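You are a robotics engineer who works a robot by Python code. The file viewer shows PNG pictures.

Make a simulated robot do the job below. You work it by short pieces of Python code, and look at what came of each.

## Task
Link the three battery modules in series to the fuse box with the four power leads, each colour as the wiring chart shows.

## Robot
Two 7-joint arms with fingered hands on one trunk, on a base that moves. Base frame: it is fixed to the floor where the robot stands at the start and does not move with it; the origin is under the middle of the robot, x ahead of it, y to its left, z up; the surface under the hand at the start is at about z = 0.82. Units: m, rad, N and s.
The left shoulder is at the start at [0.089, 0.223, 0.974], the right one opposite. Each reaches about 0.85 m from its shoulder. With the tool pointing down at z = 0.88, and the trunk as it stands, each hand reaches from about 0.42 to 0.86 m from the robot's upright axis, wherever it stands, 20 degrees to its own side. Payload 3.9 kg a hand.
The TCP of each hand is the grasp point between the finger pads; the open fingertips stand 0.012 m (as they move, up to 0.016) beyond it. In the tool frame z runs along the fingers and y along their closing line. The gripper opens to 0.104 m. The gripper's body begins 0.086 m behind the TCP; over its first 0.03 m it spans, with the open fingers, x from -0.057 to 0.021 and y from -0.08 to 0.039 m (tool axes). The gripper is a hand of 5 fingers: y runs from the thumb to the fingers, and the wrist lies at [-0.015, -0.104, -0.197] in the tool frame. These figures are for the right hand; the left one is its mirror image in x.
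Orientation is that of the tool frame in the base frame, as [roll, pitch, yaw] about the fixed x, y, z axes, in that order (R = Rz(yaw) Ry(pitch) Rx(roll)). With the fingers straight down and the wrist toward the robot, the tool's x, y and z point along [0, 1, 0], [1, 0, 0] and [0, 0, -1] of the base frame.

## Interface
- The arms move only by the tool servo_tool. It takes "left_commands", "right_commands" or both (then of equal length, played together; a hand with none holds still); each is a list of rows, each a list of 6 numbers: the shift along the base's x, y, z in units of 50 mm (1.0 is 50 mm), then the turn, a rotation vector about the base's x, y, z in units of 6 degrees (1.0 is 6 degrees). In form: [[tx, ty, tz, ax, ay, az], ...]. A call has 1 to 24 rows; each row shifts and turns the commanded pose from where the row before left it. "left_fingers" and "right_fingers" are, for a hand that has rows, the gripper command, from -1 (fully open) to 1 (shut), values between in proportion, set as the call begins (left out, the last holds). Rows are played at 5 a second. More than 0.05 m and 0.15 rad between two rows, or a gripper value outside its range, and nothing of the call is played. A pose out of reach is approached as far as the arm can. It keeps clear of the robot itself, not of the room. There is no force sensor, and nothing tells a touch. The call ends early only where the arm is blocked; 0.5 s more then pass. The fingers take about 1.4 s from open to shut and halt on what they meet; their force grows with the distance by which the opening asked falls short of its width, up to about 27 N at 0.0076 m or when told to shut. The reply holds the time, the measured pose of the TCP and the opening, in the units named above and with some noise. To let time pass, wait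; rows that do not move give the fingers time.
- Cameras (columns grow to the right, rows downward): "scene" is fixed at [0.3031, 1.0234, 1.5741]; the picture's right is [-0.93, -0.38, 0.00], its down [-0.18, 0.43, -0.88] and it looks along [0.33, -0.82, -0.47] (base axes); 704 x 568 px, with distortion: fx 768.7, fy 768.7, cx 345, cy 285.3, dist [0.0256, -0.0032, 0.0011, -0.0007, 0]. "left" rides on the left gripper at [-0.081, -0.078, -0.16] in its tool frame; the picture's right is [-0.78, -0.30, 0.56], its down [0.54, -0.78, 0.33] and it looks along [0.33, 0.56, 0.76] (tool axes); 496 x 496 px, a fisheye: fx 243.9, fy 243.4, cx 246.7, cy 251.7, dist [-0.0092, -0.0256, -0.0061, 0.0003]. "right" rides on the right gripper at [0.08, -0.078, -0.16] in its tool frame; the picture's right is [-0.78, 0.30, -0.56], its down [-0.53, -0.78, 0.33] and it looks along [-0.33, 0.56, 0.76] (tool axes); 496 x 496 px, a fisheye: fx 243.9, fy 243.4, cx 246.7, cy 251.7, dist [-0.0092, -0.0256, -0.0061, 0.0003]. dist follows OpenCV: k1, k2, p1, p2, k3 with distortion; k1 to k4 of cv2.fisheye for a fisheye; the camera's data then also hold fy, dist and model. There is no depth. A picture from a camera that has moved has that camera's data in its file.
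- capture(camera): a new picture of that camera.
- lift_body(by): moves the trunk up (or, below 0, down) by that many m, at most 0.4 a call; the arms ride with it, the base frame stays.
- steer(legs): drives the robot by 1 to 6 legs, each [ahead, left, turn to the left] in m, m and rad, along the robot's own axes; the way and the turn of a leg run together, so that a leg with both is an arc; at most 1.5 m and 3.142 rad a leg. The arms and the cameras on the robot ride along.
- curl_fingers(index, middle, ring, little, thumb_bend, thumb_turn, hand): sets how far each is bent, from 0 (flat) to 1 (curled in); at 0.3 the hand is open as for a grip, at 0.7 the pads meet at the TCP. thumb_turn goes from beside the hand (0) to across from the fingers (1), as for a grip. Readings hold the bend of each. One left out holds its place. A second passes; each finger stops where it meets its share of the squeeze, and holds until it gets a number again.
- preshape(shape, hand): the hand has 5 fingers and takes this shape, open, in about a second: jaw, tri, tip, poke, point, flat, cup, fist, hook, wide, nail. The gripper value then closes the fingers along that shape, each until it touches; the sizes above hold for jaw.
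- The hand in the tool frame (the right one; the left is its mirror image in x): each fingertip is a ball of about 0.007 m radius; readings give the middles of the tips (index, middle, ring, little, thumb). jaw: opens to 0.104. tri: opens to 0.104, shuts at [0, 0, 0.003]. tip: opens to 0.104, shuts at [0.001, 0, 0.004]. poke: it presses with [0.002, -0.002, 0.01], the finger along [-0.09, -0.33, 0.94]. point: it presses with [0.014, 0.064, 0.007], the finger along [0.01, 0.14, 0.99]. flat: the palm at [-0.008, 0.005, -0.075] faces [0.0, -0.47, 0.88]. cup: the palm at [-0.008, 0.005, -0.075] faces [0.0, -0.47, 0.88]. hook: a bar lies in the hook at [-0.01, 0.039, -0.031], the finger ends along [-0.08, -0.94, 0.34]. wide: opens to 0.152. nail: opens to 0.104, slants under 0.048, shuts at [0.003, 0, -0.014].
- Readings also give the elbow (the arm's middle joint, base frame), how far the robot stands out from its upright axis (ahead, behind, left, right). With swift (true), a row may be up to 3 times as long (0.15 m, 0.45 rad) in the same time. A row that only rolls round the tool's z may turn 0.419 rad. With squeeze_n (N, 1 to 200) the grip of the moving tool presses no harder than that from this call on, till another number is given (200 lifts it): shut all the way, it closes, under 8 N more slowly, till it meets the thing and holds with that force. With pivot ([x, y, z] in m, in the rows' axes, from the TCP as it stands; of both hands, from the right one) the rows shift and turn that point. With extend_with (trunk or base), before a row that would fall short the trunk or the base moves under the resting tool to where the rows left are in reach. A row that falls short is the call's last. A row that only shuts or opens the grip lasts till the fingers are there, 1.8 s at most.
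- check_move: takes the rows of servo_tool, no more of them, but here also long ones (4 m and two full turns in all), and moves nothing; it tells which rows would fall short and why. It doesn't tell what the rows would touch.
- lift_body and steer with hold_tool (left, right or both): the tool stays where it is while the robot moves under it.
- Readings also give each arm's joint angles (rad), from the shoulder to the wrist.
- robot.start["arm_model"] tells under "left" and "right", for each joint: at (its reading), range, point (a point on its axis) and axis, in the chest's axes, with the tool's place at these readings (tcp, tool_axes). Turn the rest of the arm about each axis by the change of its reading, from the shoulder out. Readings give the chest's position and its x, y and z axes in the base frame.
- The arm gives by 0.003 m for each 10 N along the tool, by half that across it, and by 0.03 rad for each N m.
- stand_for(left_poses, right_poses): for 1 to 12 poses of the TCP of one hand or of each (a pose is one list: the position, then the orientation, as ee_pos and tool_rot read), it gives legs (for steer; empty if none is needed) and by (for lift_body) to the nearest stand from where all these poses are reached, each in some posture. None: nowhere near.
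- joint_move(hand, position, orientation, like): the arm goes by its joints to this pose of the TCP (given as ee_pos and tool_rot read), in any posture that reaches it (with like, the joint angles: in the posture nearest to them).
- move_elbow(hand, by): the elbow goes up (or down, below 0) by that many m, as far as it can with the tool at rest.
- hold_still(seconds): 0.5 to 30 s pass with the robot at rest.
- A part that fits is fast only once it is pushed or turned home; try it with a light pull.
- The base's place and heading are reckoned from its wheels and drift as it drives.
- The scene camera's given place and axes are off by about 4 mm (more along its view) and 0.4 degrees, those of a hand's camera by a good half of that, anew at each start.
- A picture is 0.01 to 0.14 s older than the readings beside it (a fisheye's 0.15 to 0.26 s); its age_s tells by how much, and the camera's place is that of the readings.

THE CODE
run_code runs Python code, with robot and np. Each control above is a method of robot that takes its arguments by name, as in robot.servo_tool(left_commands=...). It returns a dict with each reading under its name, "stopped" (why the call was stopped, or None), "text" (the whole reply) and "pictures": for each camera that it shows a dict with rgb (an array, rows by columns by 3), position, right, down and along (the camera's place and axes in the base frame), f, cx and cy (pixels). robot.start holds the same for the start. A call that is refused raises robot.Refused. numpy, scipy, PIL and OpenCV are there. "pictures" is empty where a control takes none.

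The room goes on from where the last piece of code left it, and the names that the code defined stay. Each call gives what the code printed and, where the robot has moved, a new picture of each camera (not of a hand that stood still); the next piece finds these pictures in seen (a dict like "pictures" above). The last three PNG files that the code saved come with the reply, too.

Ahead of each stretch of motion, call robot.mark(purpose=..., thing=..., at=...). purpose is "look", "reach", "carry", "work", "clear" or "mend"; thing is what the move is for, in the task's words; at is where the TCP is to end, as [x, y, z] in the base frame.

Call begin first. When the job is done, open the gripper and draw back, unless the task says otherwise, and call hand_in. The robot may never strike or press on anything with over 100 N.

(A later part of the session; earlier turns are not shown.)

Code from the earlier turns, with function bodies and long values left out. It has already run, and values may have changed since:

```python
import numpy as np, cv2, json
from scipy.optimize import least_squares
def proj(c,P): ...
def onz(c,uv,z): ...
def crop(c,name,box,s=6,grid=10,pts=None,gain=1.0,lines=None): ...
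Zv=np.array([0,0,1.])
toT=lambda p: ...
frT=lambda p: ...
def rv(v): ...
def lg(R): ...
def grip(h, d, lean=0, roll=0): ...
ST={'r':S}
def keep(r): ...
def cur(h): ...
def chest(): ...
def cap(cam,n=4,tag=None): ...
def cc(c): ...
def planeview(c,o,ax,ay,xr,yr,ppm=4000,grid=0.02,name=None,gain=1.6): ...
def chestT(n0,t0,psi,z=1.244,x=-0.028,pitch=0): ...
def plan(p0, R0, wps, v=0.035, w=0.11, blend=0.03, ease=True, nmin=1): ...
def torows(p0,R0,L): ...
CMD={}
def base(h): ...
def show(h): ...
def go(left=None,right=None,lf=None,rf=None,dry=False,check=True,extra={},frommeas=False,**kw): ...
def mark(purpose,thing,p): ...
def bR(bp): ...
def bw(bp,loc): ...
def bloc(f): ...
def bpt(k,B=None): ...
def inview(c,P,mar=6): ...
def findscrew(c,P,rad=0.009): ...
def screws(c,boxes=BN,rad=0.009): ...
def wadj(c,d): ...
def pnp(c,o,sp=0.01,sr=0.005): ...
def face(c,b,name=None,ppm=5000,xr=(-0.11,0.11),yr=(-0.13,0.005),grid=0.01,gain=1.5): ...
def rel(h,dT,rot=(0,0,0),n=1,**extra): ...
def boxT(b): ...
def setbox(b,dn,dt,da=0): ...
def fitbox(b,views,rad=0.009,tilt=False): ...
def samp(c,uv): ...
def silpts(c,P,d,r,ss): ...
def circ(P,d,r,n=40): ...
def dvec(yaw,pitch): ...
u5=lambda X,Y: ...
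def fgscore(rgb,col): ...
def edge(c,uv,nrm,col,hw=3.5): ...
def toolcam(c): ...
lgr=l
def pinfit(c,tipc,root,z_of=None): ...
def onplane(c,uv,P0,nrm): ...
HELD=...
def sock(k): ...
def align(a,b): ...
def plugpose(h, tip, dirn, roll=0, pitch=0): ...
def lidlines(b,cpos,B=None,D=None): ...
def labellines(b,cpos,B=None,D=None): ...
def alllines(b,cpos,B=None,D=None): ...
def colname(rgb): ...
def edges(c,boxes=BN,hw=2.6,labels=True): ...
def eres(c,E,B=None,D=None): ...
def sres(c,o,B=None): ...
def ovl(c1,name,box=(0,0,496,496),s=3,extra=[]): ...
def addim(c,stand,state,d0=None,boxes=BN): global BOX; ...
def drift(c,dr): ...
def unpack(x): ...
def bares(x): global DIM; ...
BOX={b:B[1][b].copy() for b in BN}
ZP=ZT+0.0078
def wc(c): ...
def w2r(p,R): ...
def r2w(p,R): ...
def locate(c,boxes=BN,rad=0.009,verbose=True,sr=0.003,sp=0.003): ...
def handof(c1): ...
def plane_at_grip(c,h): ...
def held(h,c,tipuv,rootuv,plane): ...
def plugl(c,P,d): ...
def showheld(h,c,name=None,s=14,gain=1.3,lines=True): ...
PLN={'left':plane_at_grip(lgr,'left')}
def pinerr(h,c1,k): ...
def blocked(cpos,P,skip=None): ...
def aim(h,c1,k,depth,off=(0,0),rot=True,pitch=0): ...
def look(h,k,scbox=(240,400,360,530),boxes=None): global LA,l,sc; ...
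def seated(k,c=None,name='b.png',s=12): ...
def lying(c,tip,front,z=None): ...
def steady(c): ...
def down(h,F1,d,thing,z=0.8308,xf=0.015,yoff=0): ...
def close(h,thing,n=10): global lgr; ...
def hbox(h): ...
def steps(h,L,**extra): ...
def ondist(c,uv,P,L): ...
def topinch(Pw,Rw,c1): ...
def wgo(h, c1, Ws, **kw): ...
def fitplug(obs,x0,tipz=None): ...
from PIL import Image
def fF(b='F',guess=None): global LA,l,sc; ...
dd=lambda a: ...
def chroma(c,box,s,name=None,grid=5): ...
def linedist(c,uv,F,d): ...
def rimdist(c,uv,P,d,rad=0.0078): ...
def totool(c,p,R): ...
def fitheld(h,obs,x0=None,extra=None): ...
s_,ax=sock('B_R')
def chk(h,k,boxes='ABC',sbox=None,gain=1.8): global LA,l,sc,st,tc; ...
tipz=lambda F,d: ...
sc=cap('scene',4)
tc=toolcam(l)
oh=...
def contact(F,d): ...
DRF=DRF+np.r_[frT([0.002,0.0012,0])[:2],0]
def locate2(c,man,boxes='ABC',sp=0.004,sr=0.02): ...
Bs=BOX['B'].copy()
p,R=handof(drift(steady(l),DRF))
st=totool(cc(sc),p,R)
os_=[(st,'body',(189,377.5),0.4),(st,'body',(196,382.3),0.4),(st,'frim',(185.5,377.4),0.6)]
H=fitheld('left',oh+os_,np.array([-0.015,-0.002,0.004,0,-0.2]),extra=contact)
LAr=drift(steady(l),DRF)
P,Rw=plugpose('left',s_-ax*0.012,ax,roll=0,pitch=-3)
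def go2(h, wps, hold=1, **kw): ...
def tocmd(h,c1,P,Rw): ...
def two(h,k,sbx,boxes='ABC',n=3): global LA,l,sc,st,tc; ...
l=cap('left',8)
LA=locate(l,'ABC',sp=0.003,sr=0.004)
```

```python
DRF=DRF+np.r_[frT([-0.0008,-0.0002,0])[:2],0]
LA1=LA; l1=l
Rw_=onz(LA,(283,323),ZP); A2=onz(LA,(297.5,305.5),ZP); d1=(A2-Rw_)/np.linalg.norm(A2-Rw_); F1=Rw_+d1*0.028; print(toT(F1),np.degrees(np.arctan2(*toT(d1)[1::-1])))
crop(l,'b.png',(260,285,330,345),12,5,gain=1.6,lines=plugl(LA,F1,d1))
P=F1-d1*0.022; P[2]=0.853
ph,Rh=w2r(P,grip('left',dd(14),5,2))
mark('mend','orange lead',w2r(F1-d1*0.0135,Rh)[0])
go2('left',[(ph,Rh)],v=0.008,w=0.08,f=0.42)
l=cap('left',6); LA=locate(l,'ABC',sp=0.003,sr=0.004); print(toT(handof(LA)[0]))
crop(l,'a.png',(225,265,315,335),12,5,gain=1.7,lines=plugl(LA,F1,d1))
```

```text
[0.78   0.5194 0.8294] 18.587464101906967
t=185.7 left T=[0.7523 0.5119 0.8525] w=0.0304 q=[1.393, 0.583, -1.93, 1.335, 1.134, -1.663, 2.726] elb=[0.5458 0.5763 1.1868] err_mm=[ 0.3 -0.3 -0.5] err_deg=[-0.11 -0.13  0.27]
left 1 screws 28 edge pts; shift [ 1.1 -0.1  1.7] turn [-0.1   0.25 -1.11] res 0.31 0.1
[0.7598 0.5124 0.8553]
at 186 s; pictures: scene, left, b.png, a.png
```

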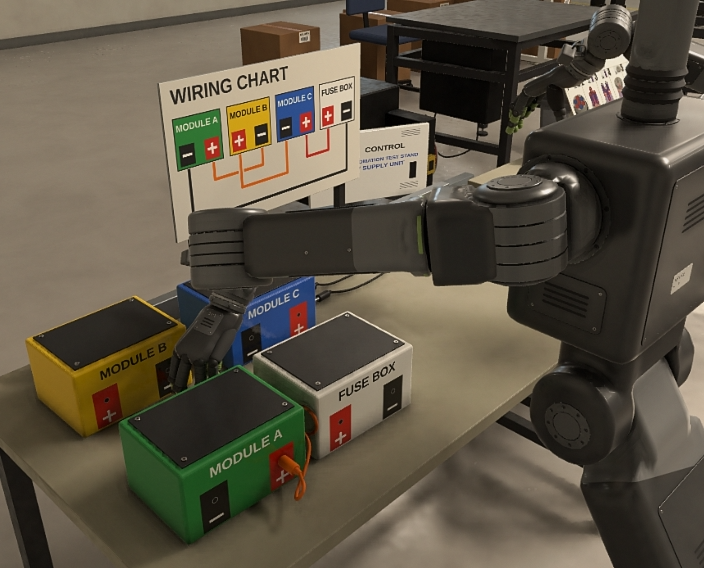

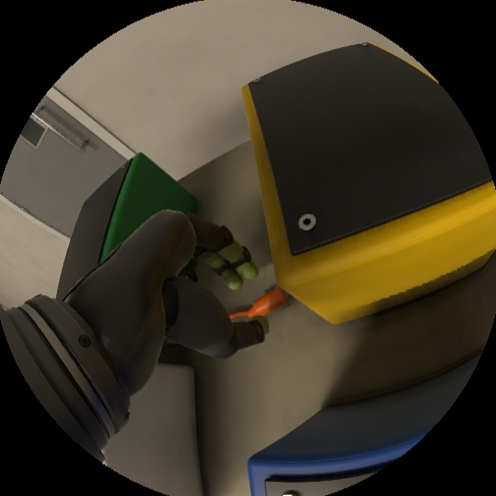

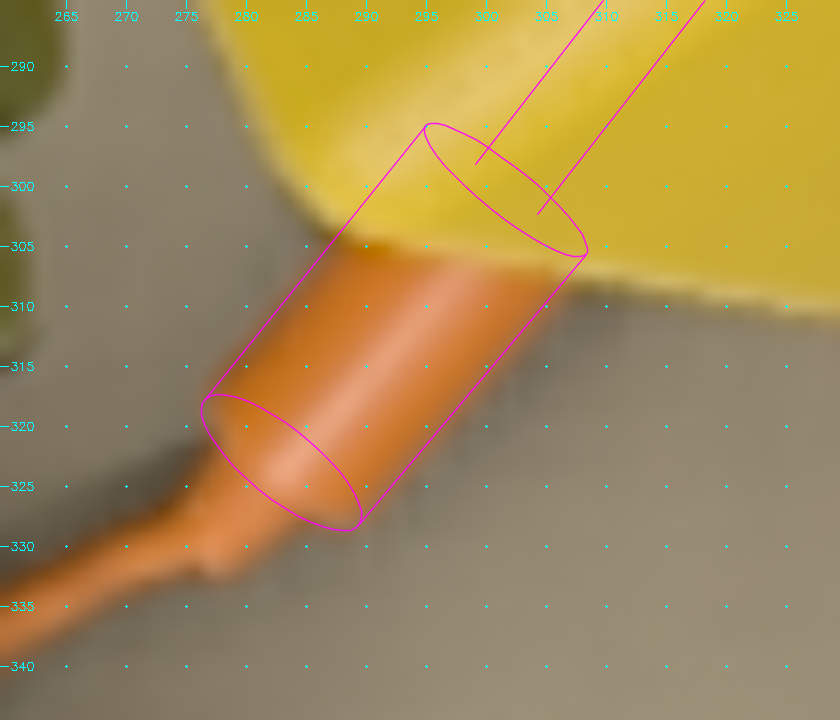

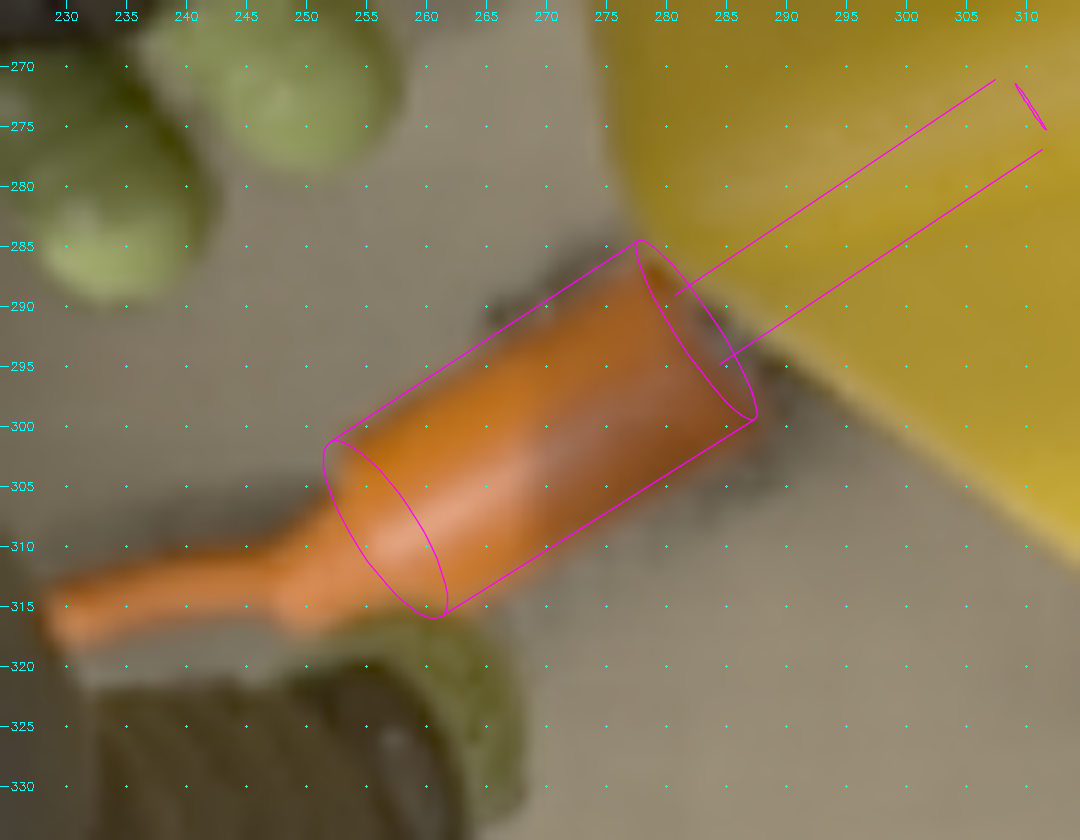

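```python
Rgw=grip('left',dd(16.5),2,2); P=F1-d1*0.0128+Rgw[:,1]*0.001; P[2]=0.835
pg,Rg=w2r(P,Rgw); print(toT(pg))
go2('left',[(pg,Rg)],v=0.007,w=0.05,hold=2)
l=cap('left',4); tc=toolcam(l); pl=plane_at_grip(l,'left'); print(toT(handof(steady(l))[0]))
crop(l,'a.png',(215,262,305,330),12,5,gain=1.7,lines=plugl(drift(steady(l),DRF),F1,d1))
```

```text
[0.7605 0.5162 0.835 ]
t=187.6 left T=[0.7619 0.5167 0.8354] w=0.0304 q=[1.347, 0.527, -1.909, 1.166, 1.178, -1.646, 2.646] elb=[0.5511 0.5591 1.1709] err_mm=[1.4 0.4 0.4] err_deg=[-0.27 -0.15  0.53]
[0.7611 0.5169 0.8355]
at 188 s; pictures: scene, left, a.png
```

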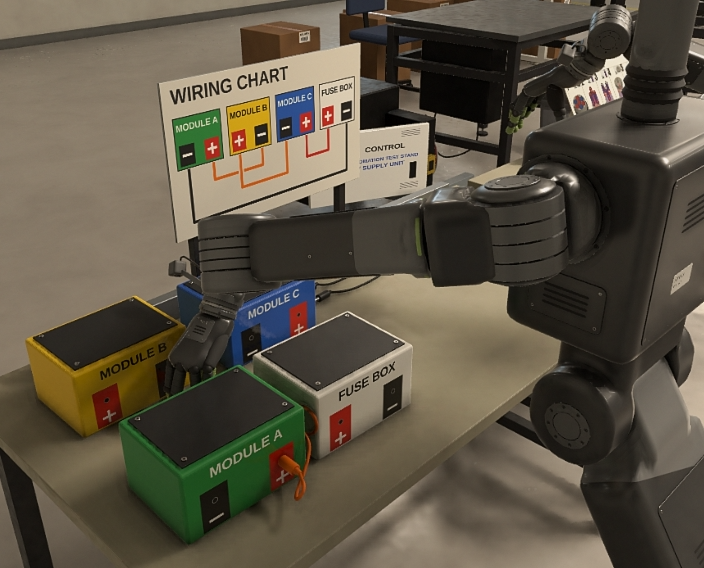

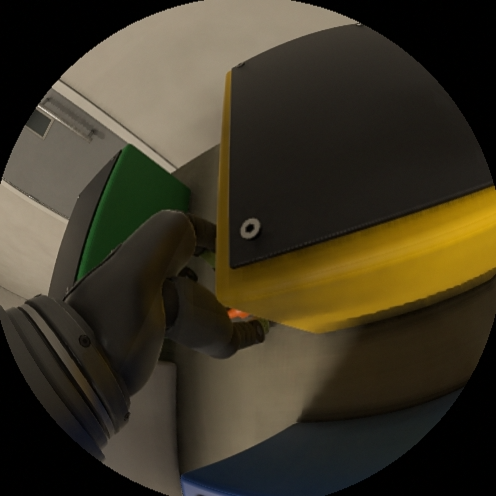

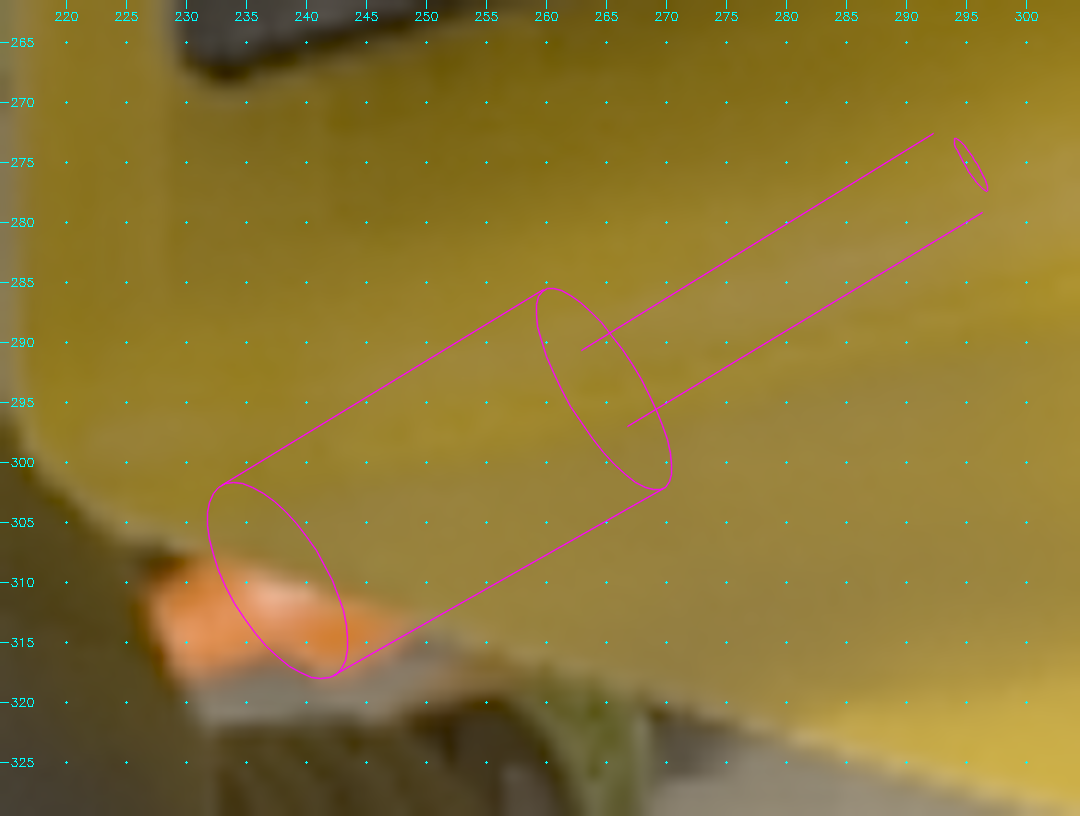

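```python
def seat(h,dz=0.0047,n1=3,n2=9):
    global lgr
    keep(robot.servo_tool(**{h+'_commands':[[0]*6],h+'_fingers':1.0},squeeze_n=n1)); print('closed',ST['r']['t'],ST['r'][h+'_gripper_width'],np.array(ST['r'][h+'_fingertips'])[[0,1,4]].tolist())
    steps(h,[-Zv*dz/2]*2+[Zv*0]); print('pressed',np.array(ST['r'][h+'_fingertips'])[[0,1,4]].tolist())
    keep(robot.servo_tool(**{h+'_commands':[[0]*6]*2,h+'_fingers':1.0},squeeze_n=n2)); show(h); print('tight',np.array(ST['r'][h+'_fingertips'])[[0,1,4]].tolist())
    lgr=cap(h,2); PLN[h]=plane_at_grip(lgr,h)
mark('mend','orange lead',pg-Zv*0.003)
seat('left')
crop(lgr,'c.png',(215,280,285,330),12,5,gain=1.7)
if ST['r']['left_gripper_width']>0.008:
    pc,Rc=CMD['left']; R2=grip('left',dd(5),2,2); pe=frT([0.744,0.524,0.875])
    mark('carry','orange lead',pe)
    go2('left',[(pc+Zv*0.012,Rc),(pe,R2)],v=0.013,w=0.09,blend=0.008,hold=2)
    l=cap('left',3); sc=cap('scene',3); print(ST['r']['left_fingertips']); crop(l,'a.png',(220,262,310,325),13,5,gain=1.8); crop(sc,'b.png',(160,358,215,394),20,5,gain=1.8)
```

```text
closed 189.0 0.0122 [[-0.0093, 0.0093, 0.0036], [0.008, 0.011, 0.004], [-0.0001, -0.016, 0.0031]]
t=189.7 left T=[0.7613 0.5158 0.834 ] w=0.0105 q=[1.342, 0.524, -1.908, 1.161, 1.175, -1.644, 2.646] elb=[0.5527 0.557  1.1715] err_mm=[ 0.9 -0.4  3.7] err_deg=[-0.08 -0.21  0.43]
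pressed [[-0.0093, 0.0093, 0.0036], [0.008, 0.011, 0.004], [-0.0001, -0.016, 0.0031]]
t=190.6 left T=[0.7615 0.516  0.8341] w=0.0092 q=[1.344, 0.524, -1.908, 1.161, 1.175, -1.644, 2.646] elb=[0.5527 0.557  1.1715] err_mm=[ 1.  -0.3  3.8] err_deg=[-0.29 -0.28  0.48]
tight [[-0.0089, 0.0085, 0.0037], [0.0086, 0.0093, 0.0042], [0.0001, -0.0152, 0.0024]]
t=192.3 left T=[0.7423 0.5244 0.875 ] w=0.0088 q=[1.461, 0.67, -1.96, 1.466, 1.11, -1.648, 2.581] elb=[0.5337 0.6002 1.2082] err_mm=[-1.7  0.4  0. ] err_deg=[-0.43  0.07  0.15]
[[-0.0089, 0.0085, 0.0037], [0.0086, 0.0093, 0.0042], [0.0247, -0.004, -0.065], [0.0372, -0.0061, -0.0699], [0.0001, -0.0152, 0.0024]]
at 192 s; pictures: scene, left, c.png, a.png, b.png
```

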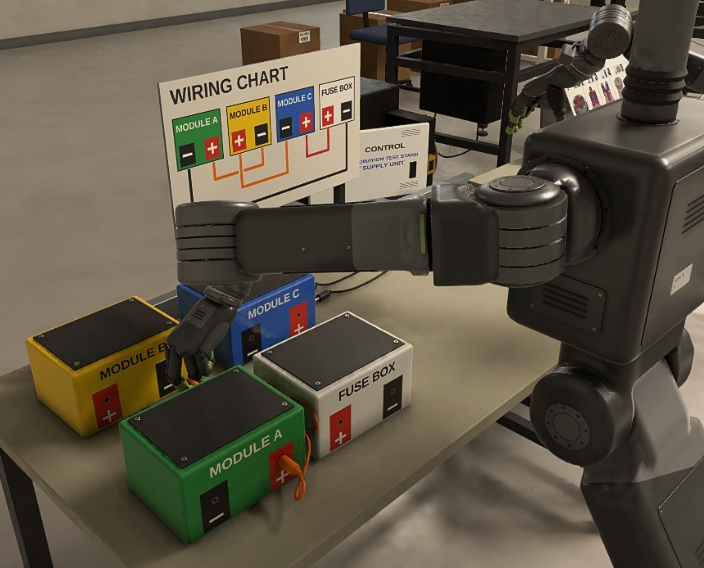

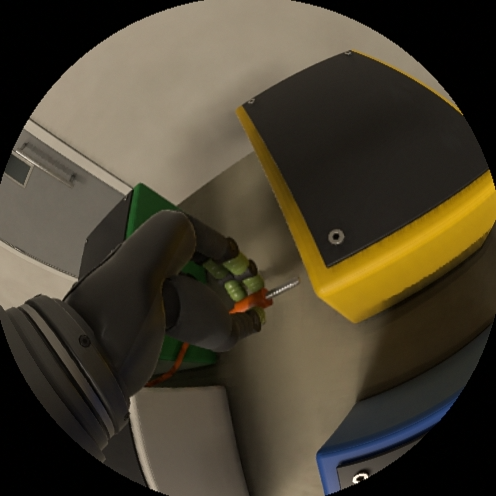

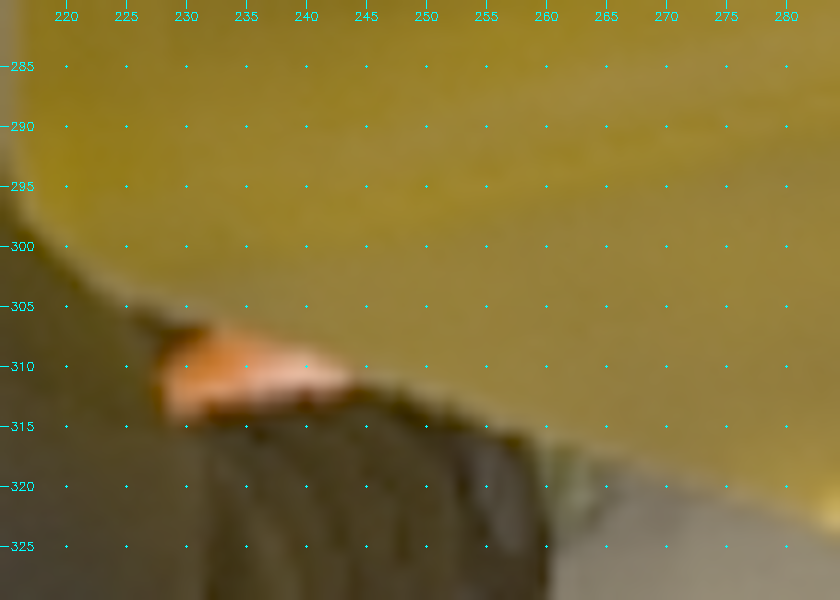

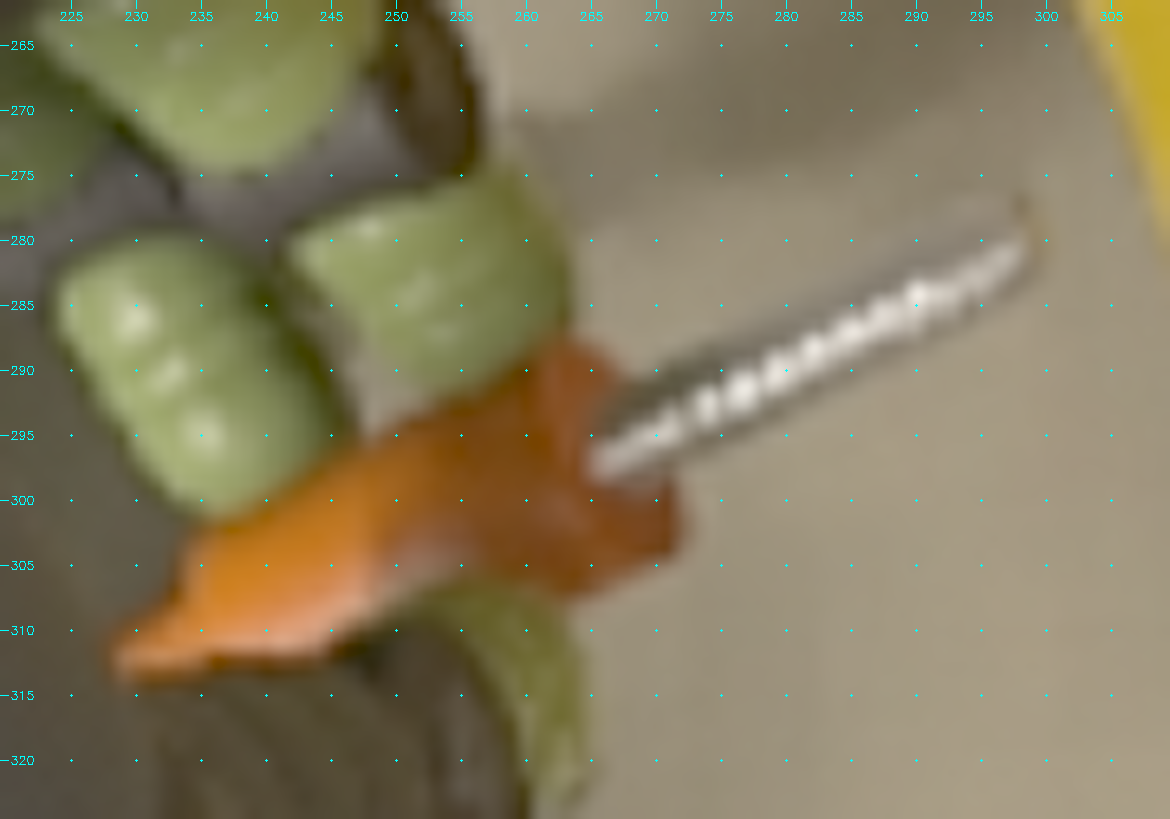

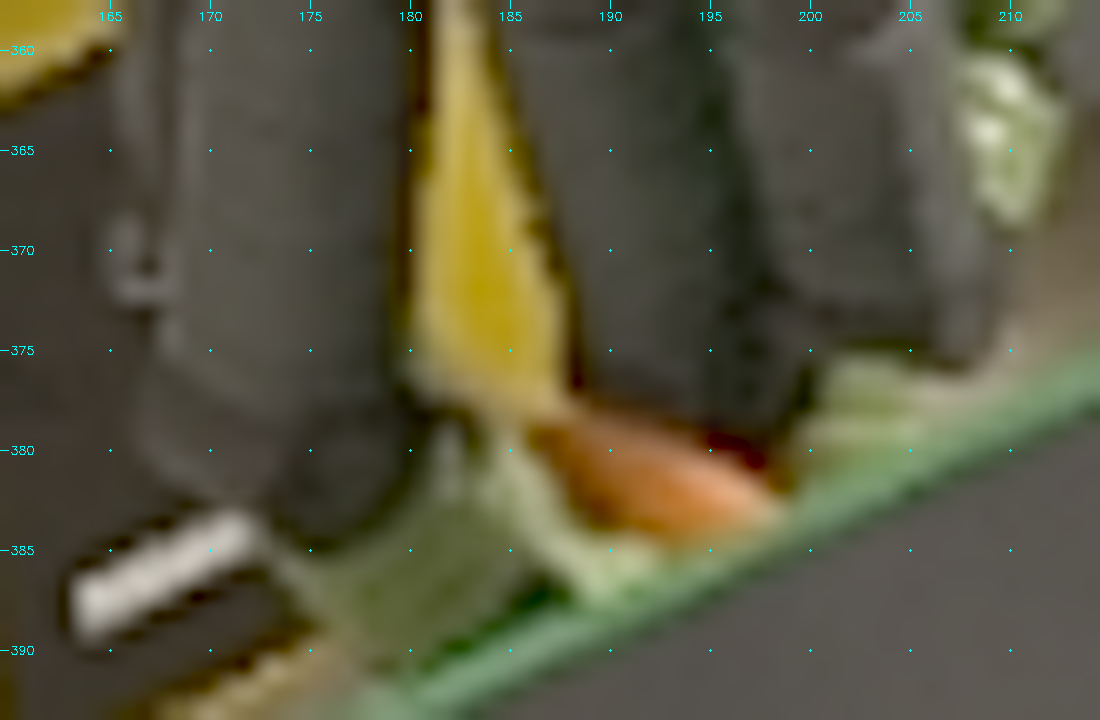

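```python
LA=locate(l,'ABC',sp=0.003,sr=0.004); p,R=handof(LA); print(toT(p)); tc=toolcam(l); st=totool(cc(sc),p,R)
oh=[(tc,'tip',(299.8,279),0.8),(tc,'root',(267.3,295.3),0.7),(tc,'body',(237,301.2),0.4),(tc,'body',(248,295.3),0.4),(tc,'body',(261,288.3),0.4),(tc,'body',(264.5,307.4),0.4),(tc,'body',(270.5,304.8),0.4),(tc,'frim',(266.7,289.7),0.5),(tc,'frim',(272.2,301),0.5),(tc,'rrim',(233.3,305.5),0.6),(tc,'pin',(278,294.6),0.5),(tc,'pin',(295,285.8),0.5),(tc,'pin',(272,289.3),0.5)]
ft=np.array(ST['r']['left_fingertips'])[[0,1,4]]
os_=[(st,'body',(189,377.3),0.4),(st,'body',(197,381.3),0.5)]
pl=PLN['left']
flat=lambda F,d:[(F-pl[0])@pl[1]/0.001,(d@pl[1])/0.035]
x0=np.array([-0.015,-0.003,0.004,0,0.0])
for o,e in ((oh,flat),(oh+os_,contact),(oh+os_,lambda F,d:flat(F,d)+contact(F,d))):
    H=fitheld('left',o,x0,extra=e); HELD['left']=H; pinerr('left',LA,'B_R')
for tp in ft:
    v=tp-H['F']; print((v@H['d']*1000).round(1),((v-H['d']*(v@H['d']))*1000).round(1),end=' | ')
P,Rw=plugpose('left',s_-ax*0.006,ax,roll=1,pitch=0); print(toT(P),np.degrees(np.arcsin(toT(Rw[:,2])[0])))
mark('carry','orange lead',P)
go2('left',[tocmd('left',LA,P,Rw)],v=0.006,w=0.06,ease=False,hold=3)
two('left','B_R',(155,358,210,394))
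```

```text
left 1 screws 26 edge pts; shift [-0.1  0.7  0. ] turn [-0.05 -0.06  0.09] res 0.09 0.03
[0.7506 0.5245 0.8755]
F [-13.3264  -4.0379   5.9296] d [-0.9986 -0.0245  0.0466] pitch 2.7 tip [-42.2862  -4.7491   7.2804] sd [0.431  0.6311 1.3427] res [-0.8 -0.2 -0.   0.8 -0.9 -0.6 -0.4 -1.7 -0.8  0.3  0.4  0.1  0.1  0.5 -0.4 -0.5 -0.3]
pin end vs socket (in, left, up) mm [-20.1  -3.1  -2.1] yaw 3.2 pitch up -0.8
F [-12.9986  -3.5377   7.1126] d [-0.9964 -0.0104  0.0837] pitch 4.8 tip [-41.8954  -3.8399   9.5385] sd [0.3181 0.6406 1.4375] res [-0.5 -0.3  0.2  0.6 -0.9 -0.5 -0.2 -1.6 -0.7  0.1  0.2  0.   0.2  0.5 -0.3  0.2  0.2 -0.3  0.1]
pin end vs socket (in, left, up) mm [-20.5  -2.1  -4.4] yaw 4.1 pitch up -2.9
F [-13.0634  -3.7142   6.643 ] d [-0.9983 -0.0219  0.0546] pitch 3.1 tip [-42.0131  -4.3481   8.2275] sd [0.2928 0.4812 0.9646] res [-0.8 -0.2  0.   0.7 -0.9 -0.6 -0.3 -1.6 -0.6  0.3  0.4  0.1  0.2  0.5 -0.4 -0.6  0.2 -1.3 -0.5 -0.2  0.1]
pin end vs socket (in, left, up) mm [-20.4  -2.7  -3.1] yaw 3.4 pitch up -1.3
-4.6 [-0.4 12.1 -2.7] | -22.0 [-0.3 12.5 -1.2] | -13.1 [  0.1 -11.8  -3.5] | [0.765  0.5298 0.8776] 3.1261022821366837
t=193.6 left T=[0.7577 0.5302 0.8775] w=0.0087 q=[1.468, 0.682, -1.96, 1.454, 1.072, -1.599, 2.522] elb=[0.5308 0.6018 1.2085] err_mm=[-0.5  0.8  0.4] err_deg=[-0.2   0.24  0.14]
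[[-0.0089, 0.0085, 0.0037], [0.0086, 0.0093, 0.0042], [0.0247, -0.004, -0.065], [0.0372, -0.0061, -0.0699], [0.0001, -0.0152, 0.0024]]
left 1 screws 37 edge pts; shift [ 1.4  0.7 -0. ] turn [ 0.02 -0.04  0.09] res 0.07 0.05
pin end vs socket (in, left, up) mm [-5.8  0.4  0.4] yaw -0.2 pitch up -0.1
at 194 s; pictures: scene, left, a.png, b.png
```

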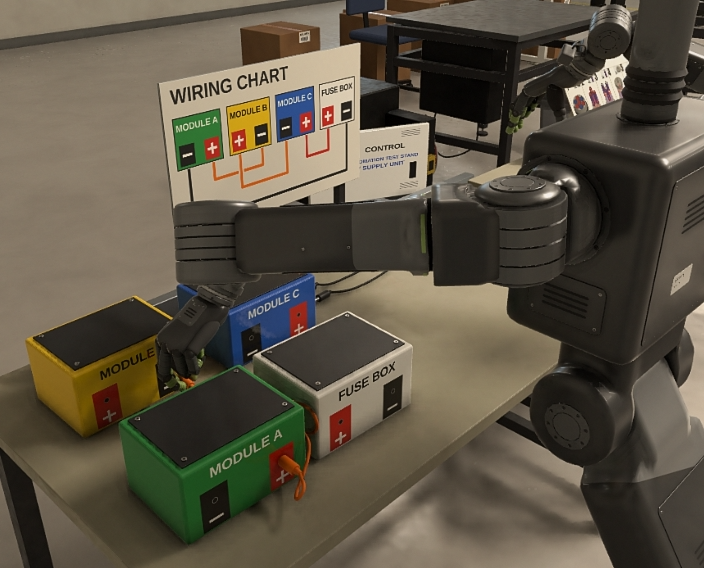

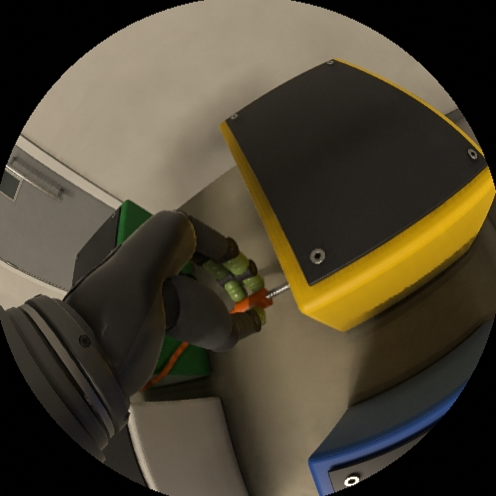

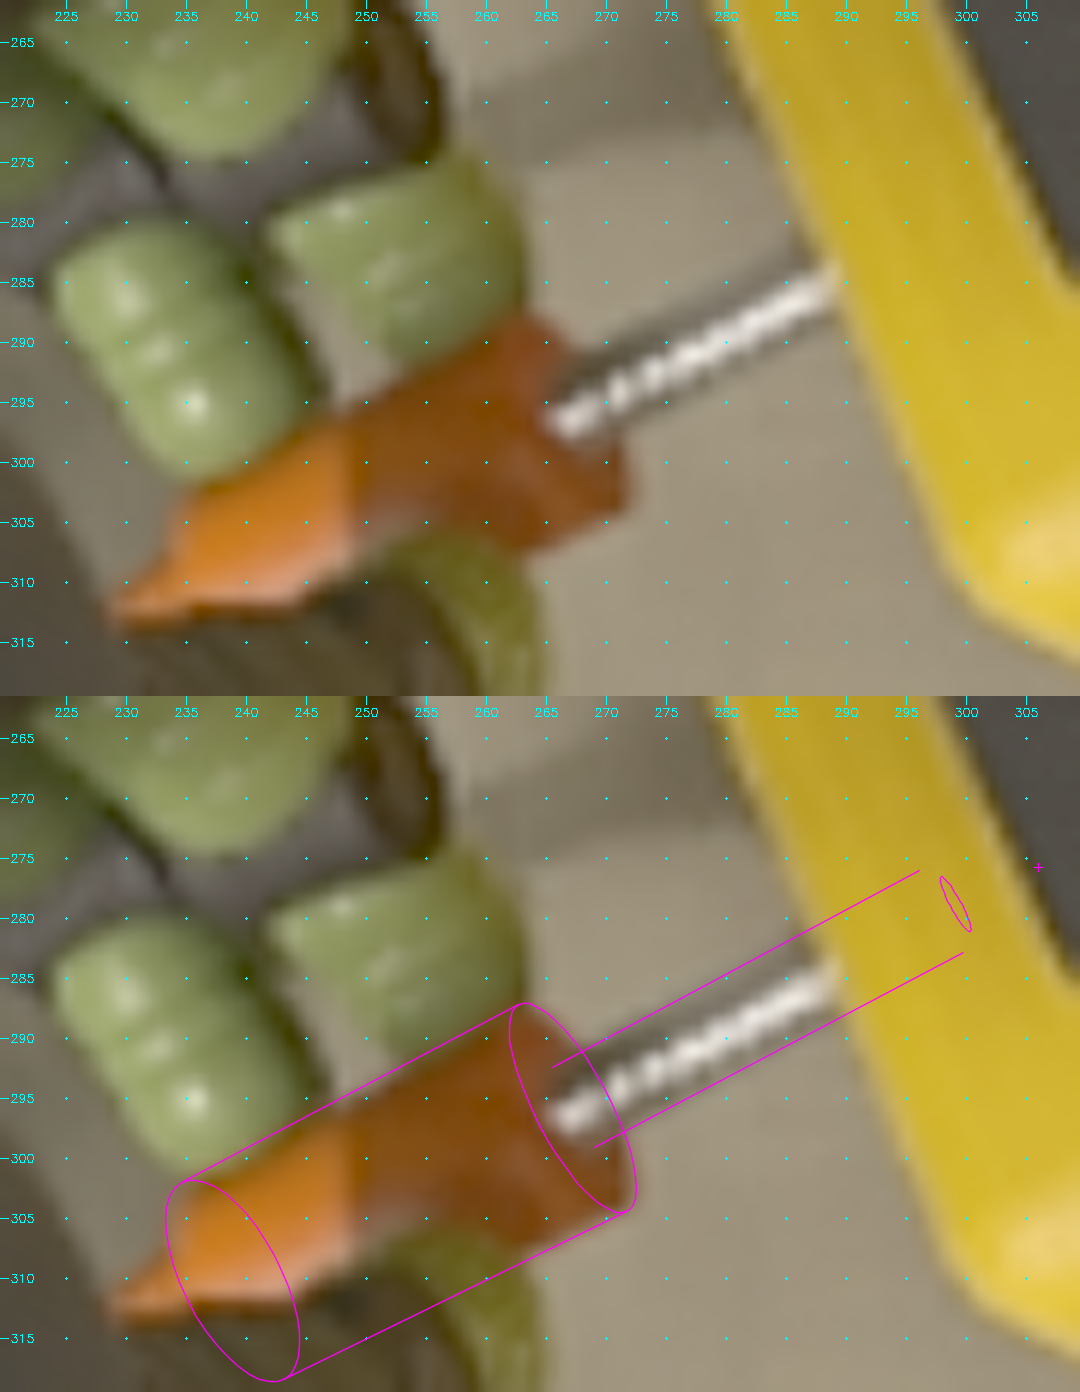

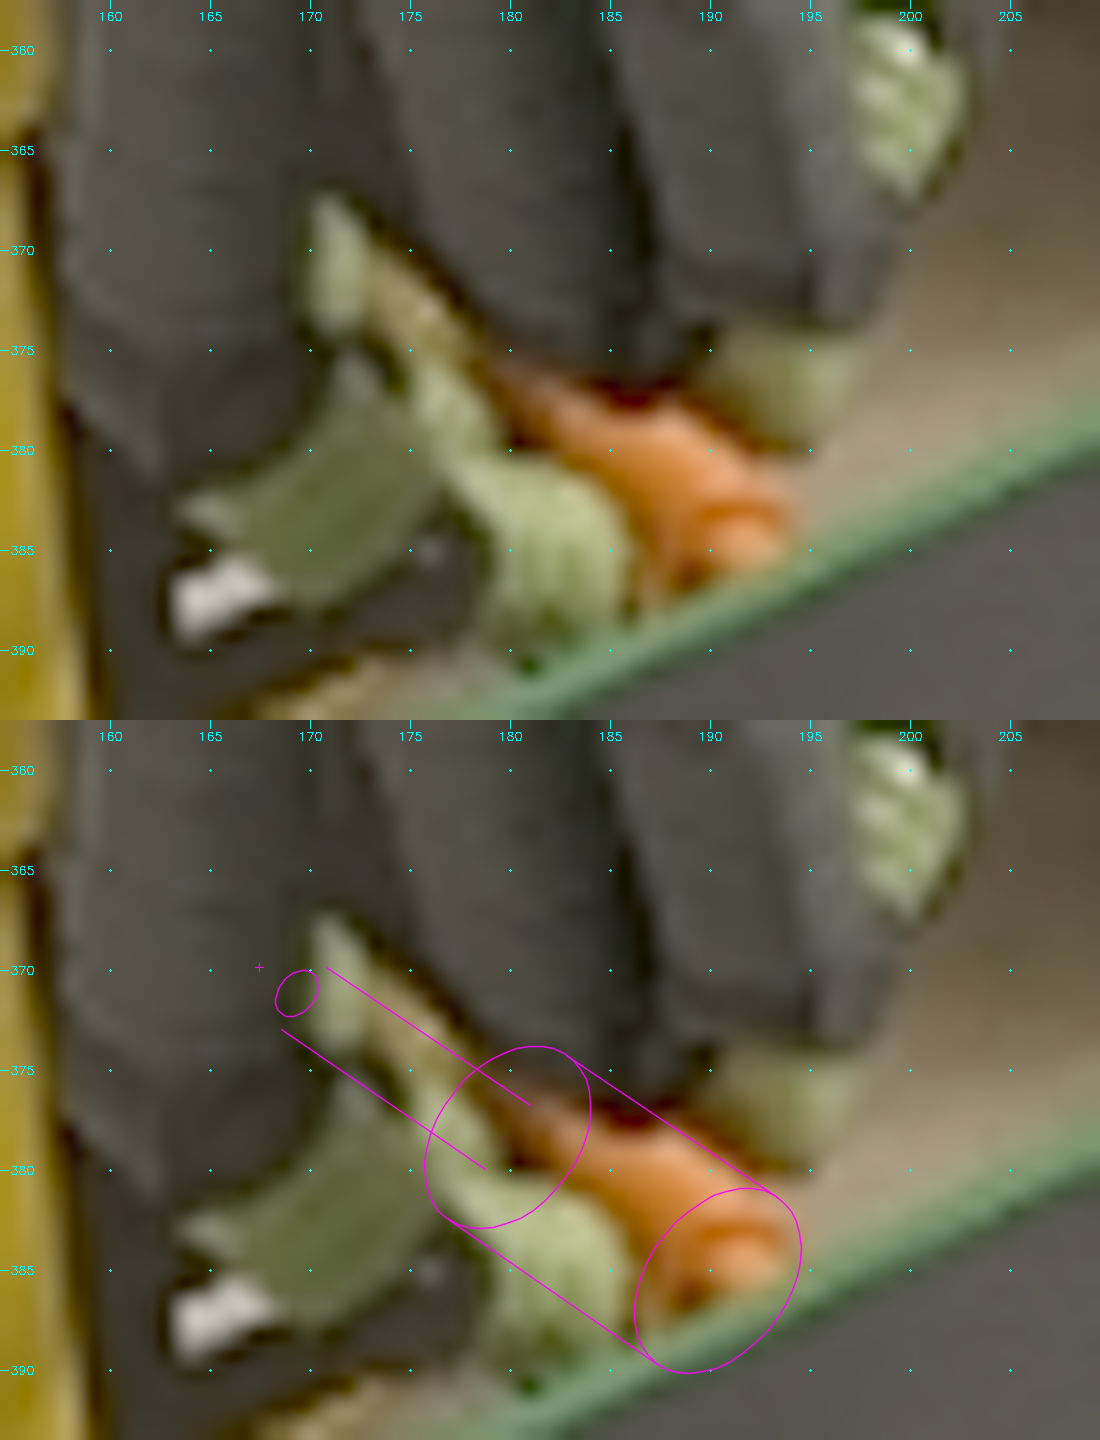

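```python
mark('work','orange lead',CMD['left'][0]+ax*0.035)
steps('left',[frT([0.002,0,-0.0012]),frT([0.002,0,0]),frT([0.002,0,0]),frT([0.002,0,0]),frT([0.0018,0,0]),Zv*0,Zv*0])
two('left','B_R',(155,358,210,394))
```

```text
t=195.3 left T=[0.7671 0.528  0.8755] w=0.0086 q=[1.459, 0.658, -1.953, 1.4, 1.075, -1.588, 2.498] elb=[0.5364 0.5962 1.2057] err_mm=[-1.  -1.3 -0.4] err_deg=[-0.26  0.29  0.19]
[[-0.0089, 0.0085, 0.0037], [0.0087, 0.009, 0.0044], [0.0247, -0.004, -0.065], [0.0372, -0.0061, -0.0699], [-0.001, -0.0155, 0.0034]]
left 2 screws 40 edge pts; shift [ 0.2 -0.5  0.6] turn [-0.02 -0.07  0.05] res 0.08 0.04
pin end vs socket (in, left, up) mm [ 4.2 -0.6 -1.4] yaw -0.1 pitch up -0.1
at 195 s; pictures: scene, left, a.png, b.png
```

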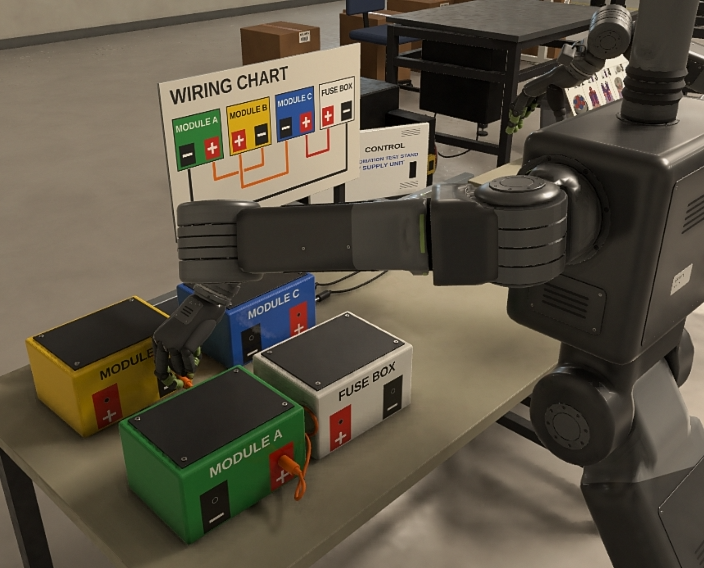

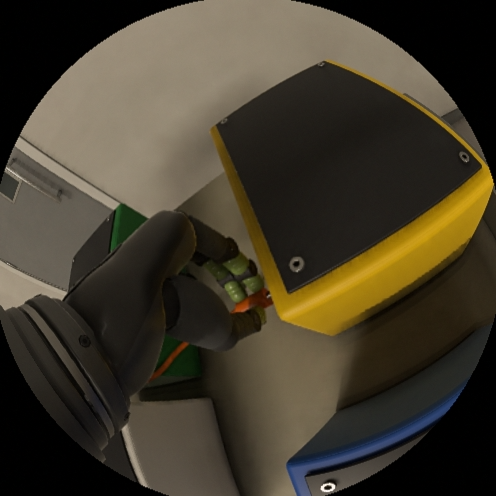

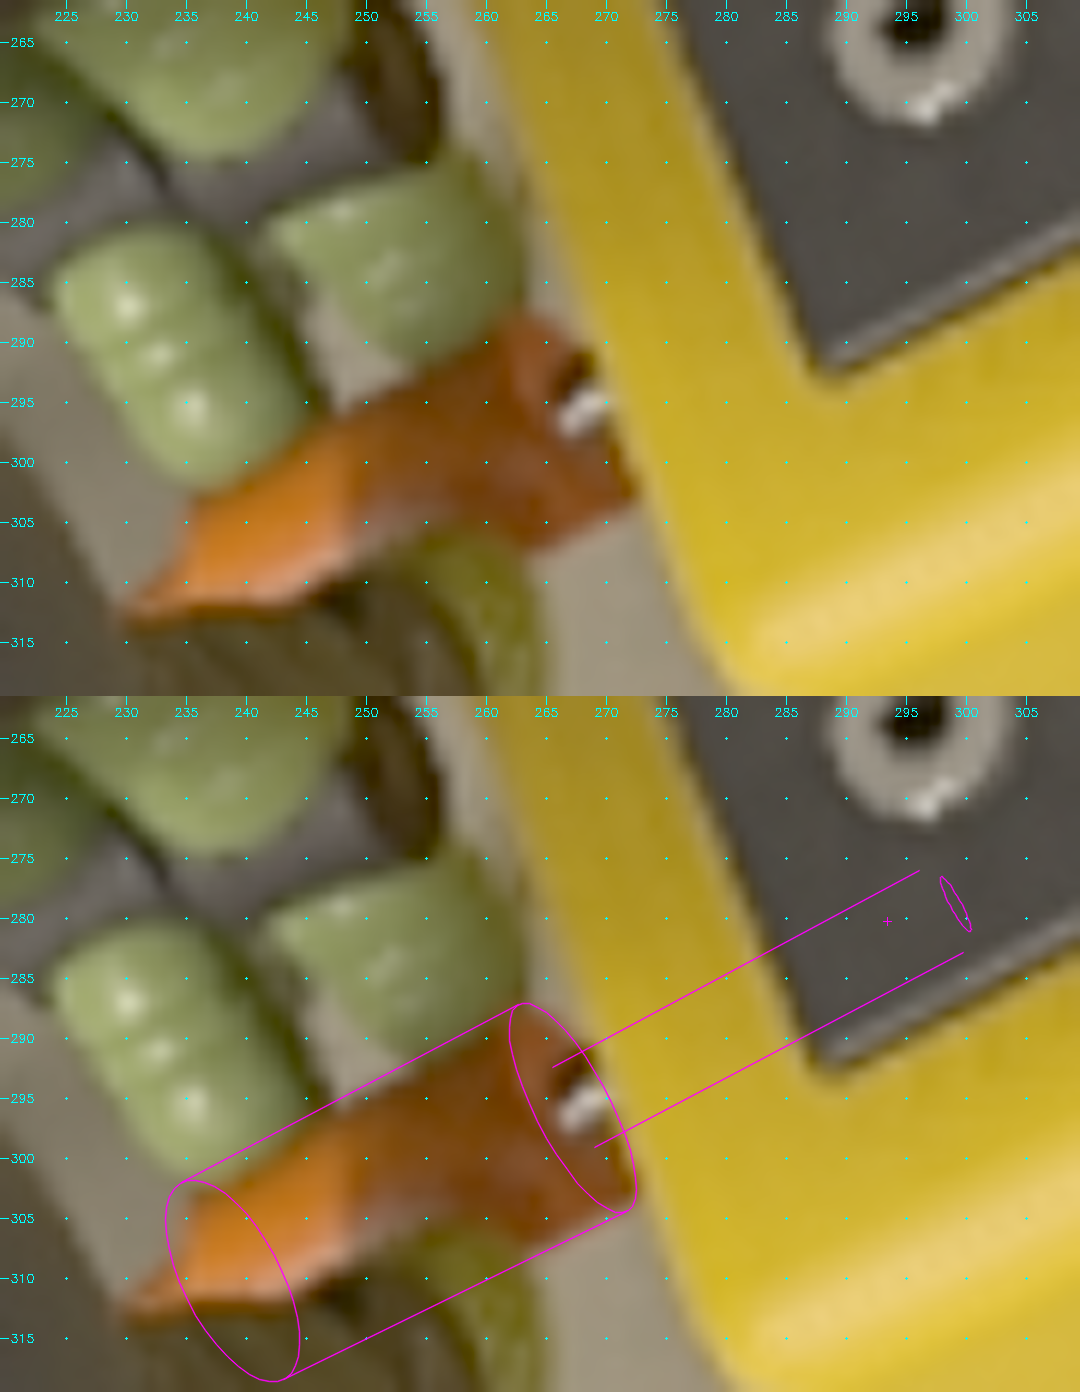

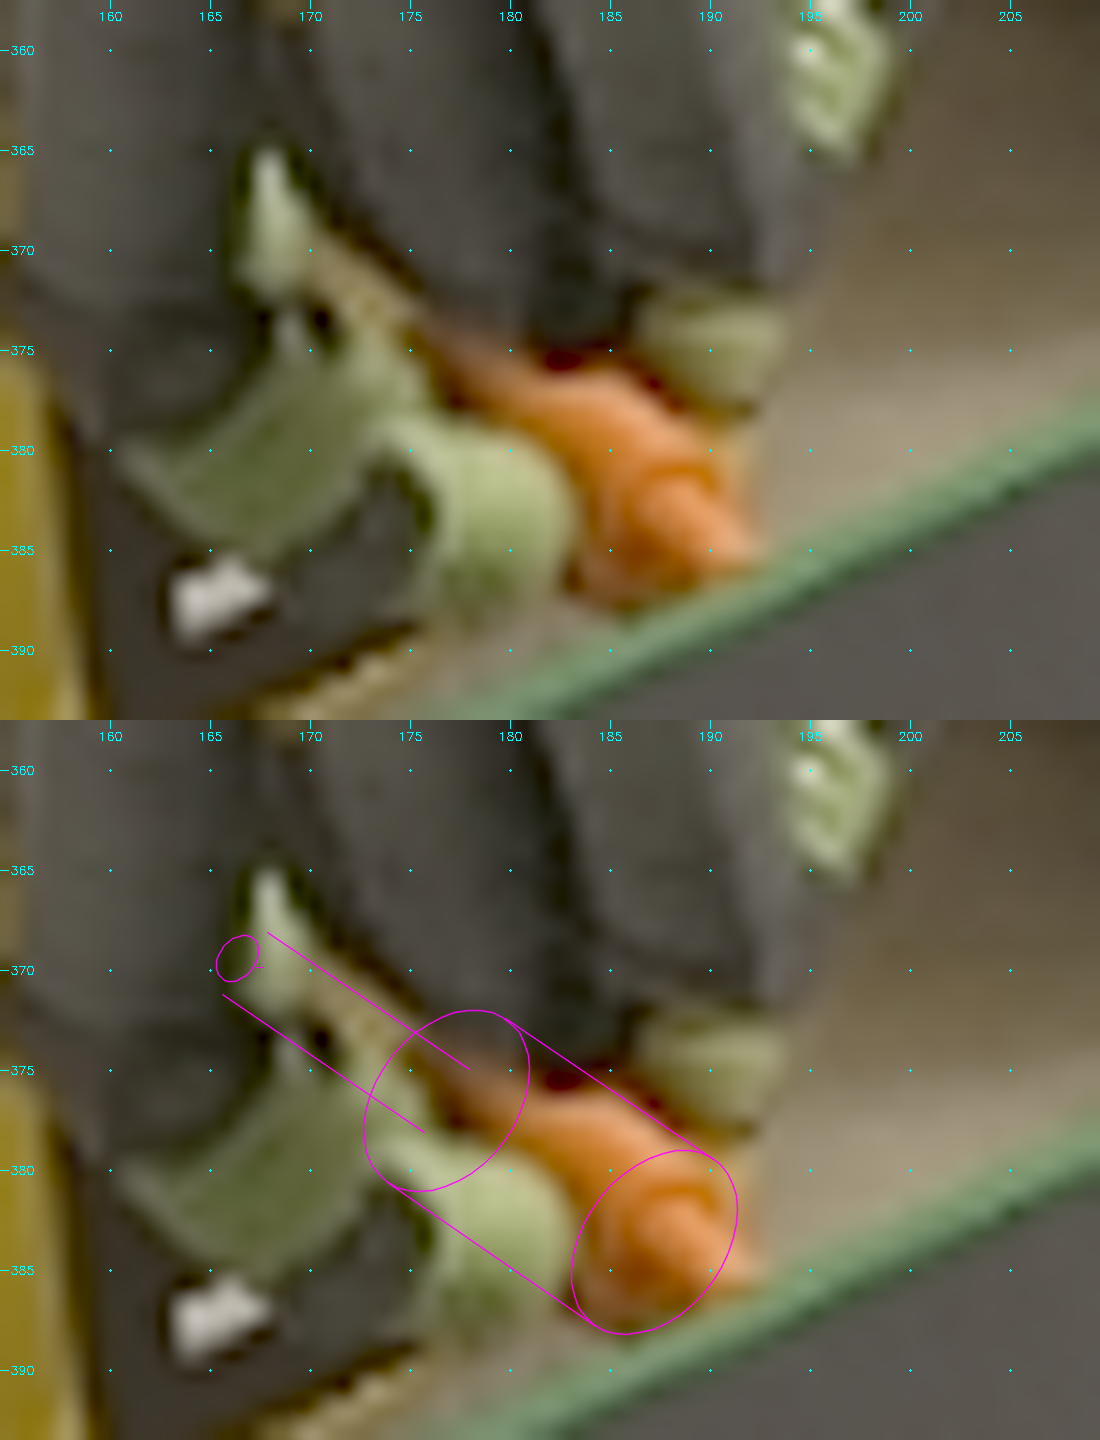

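```python
steps('left',[ax*0.003]*5+[Zv*0],squeeze_n=12,left_fingers=1.0)
print(ST['r']['left_fingertips'])
def scv(h,k,sbx):
    global l,sc,LA
    l=cap(h,2); sc=cap('scene',3); LA=locate(l,'ABC',sp=0.003,sr=0.004); pinerr(h,LA,k); p,R=handof(LA); H=HELD[h]; s_,ax_=sock(k)
    Image.fromarray(np.vstack([crop(sc,None,sbx,18,5,gain=1.8),crop(sc,None,sbx,18,5,gain=1.8,lines=plugl(cc(sc),p+R@H['F'],R@H['d'])[4:6]+plugl(cc(sc),s_,ax_)[5:6],pts=[proj(cc(sc),s_)])])).save('b.png')
scv('left','B_R',(148,355,205,392))
```

```text
t=196.6 left T=[0.7778 0.5311 0.8766] w=0.0082 q=[1.454, 0.628, -1.943, 1.332, 1.084, -1.583, 2.456] elb=[0.5432 0.5873 1.2036] err_mm=[-5.2  1.6  0.7] err_deg=[-0.33  0.58  0.19]
[[-0.0083, 0.0097, 0.004], [0.0075, 0.0093, 0.0027], [0.0247, -0.004, -0.065], [0.0372, -0.0061, -0.0699], [0.0039, -0.0143, 0.0026]]
left 2 screws 40 edge pts; shift [-1.9 -0.7 -0.9] turn [-0.03 -0.1  -0.01] res 0.11 0.06
pin end vs socket (in, left, up) mm [12.6 -0.  -0.7] yaw -0.0 pitch up -0.3
at 197 s; pictures: scene, left, b.png
```

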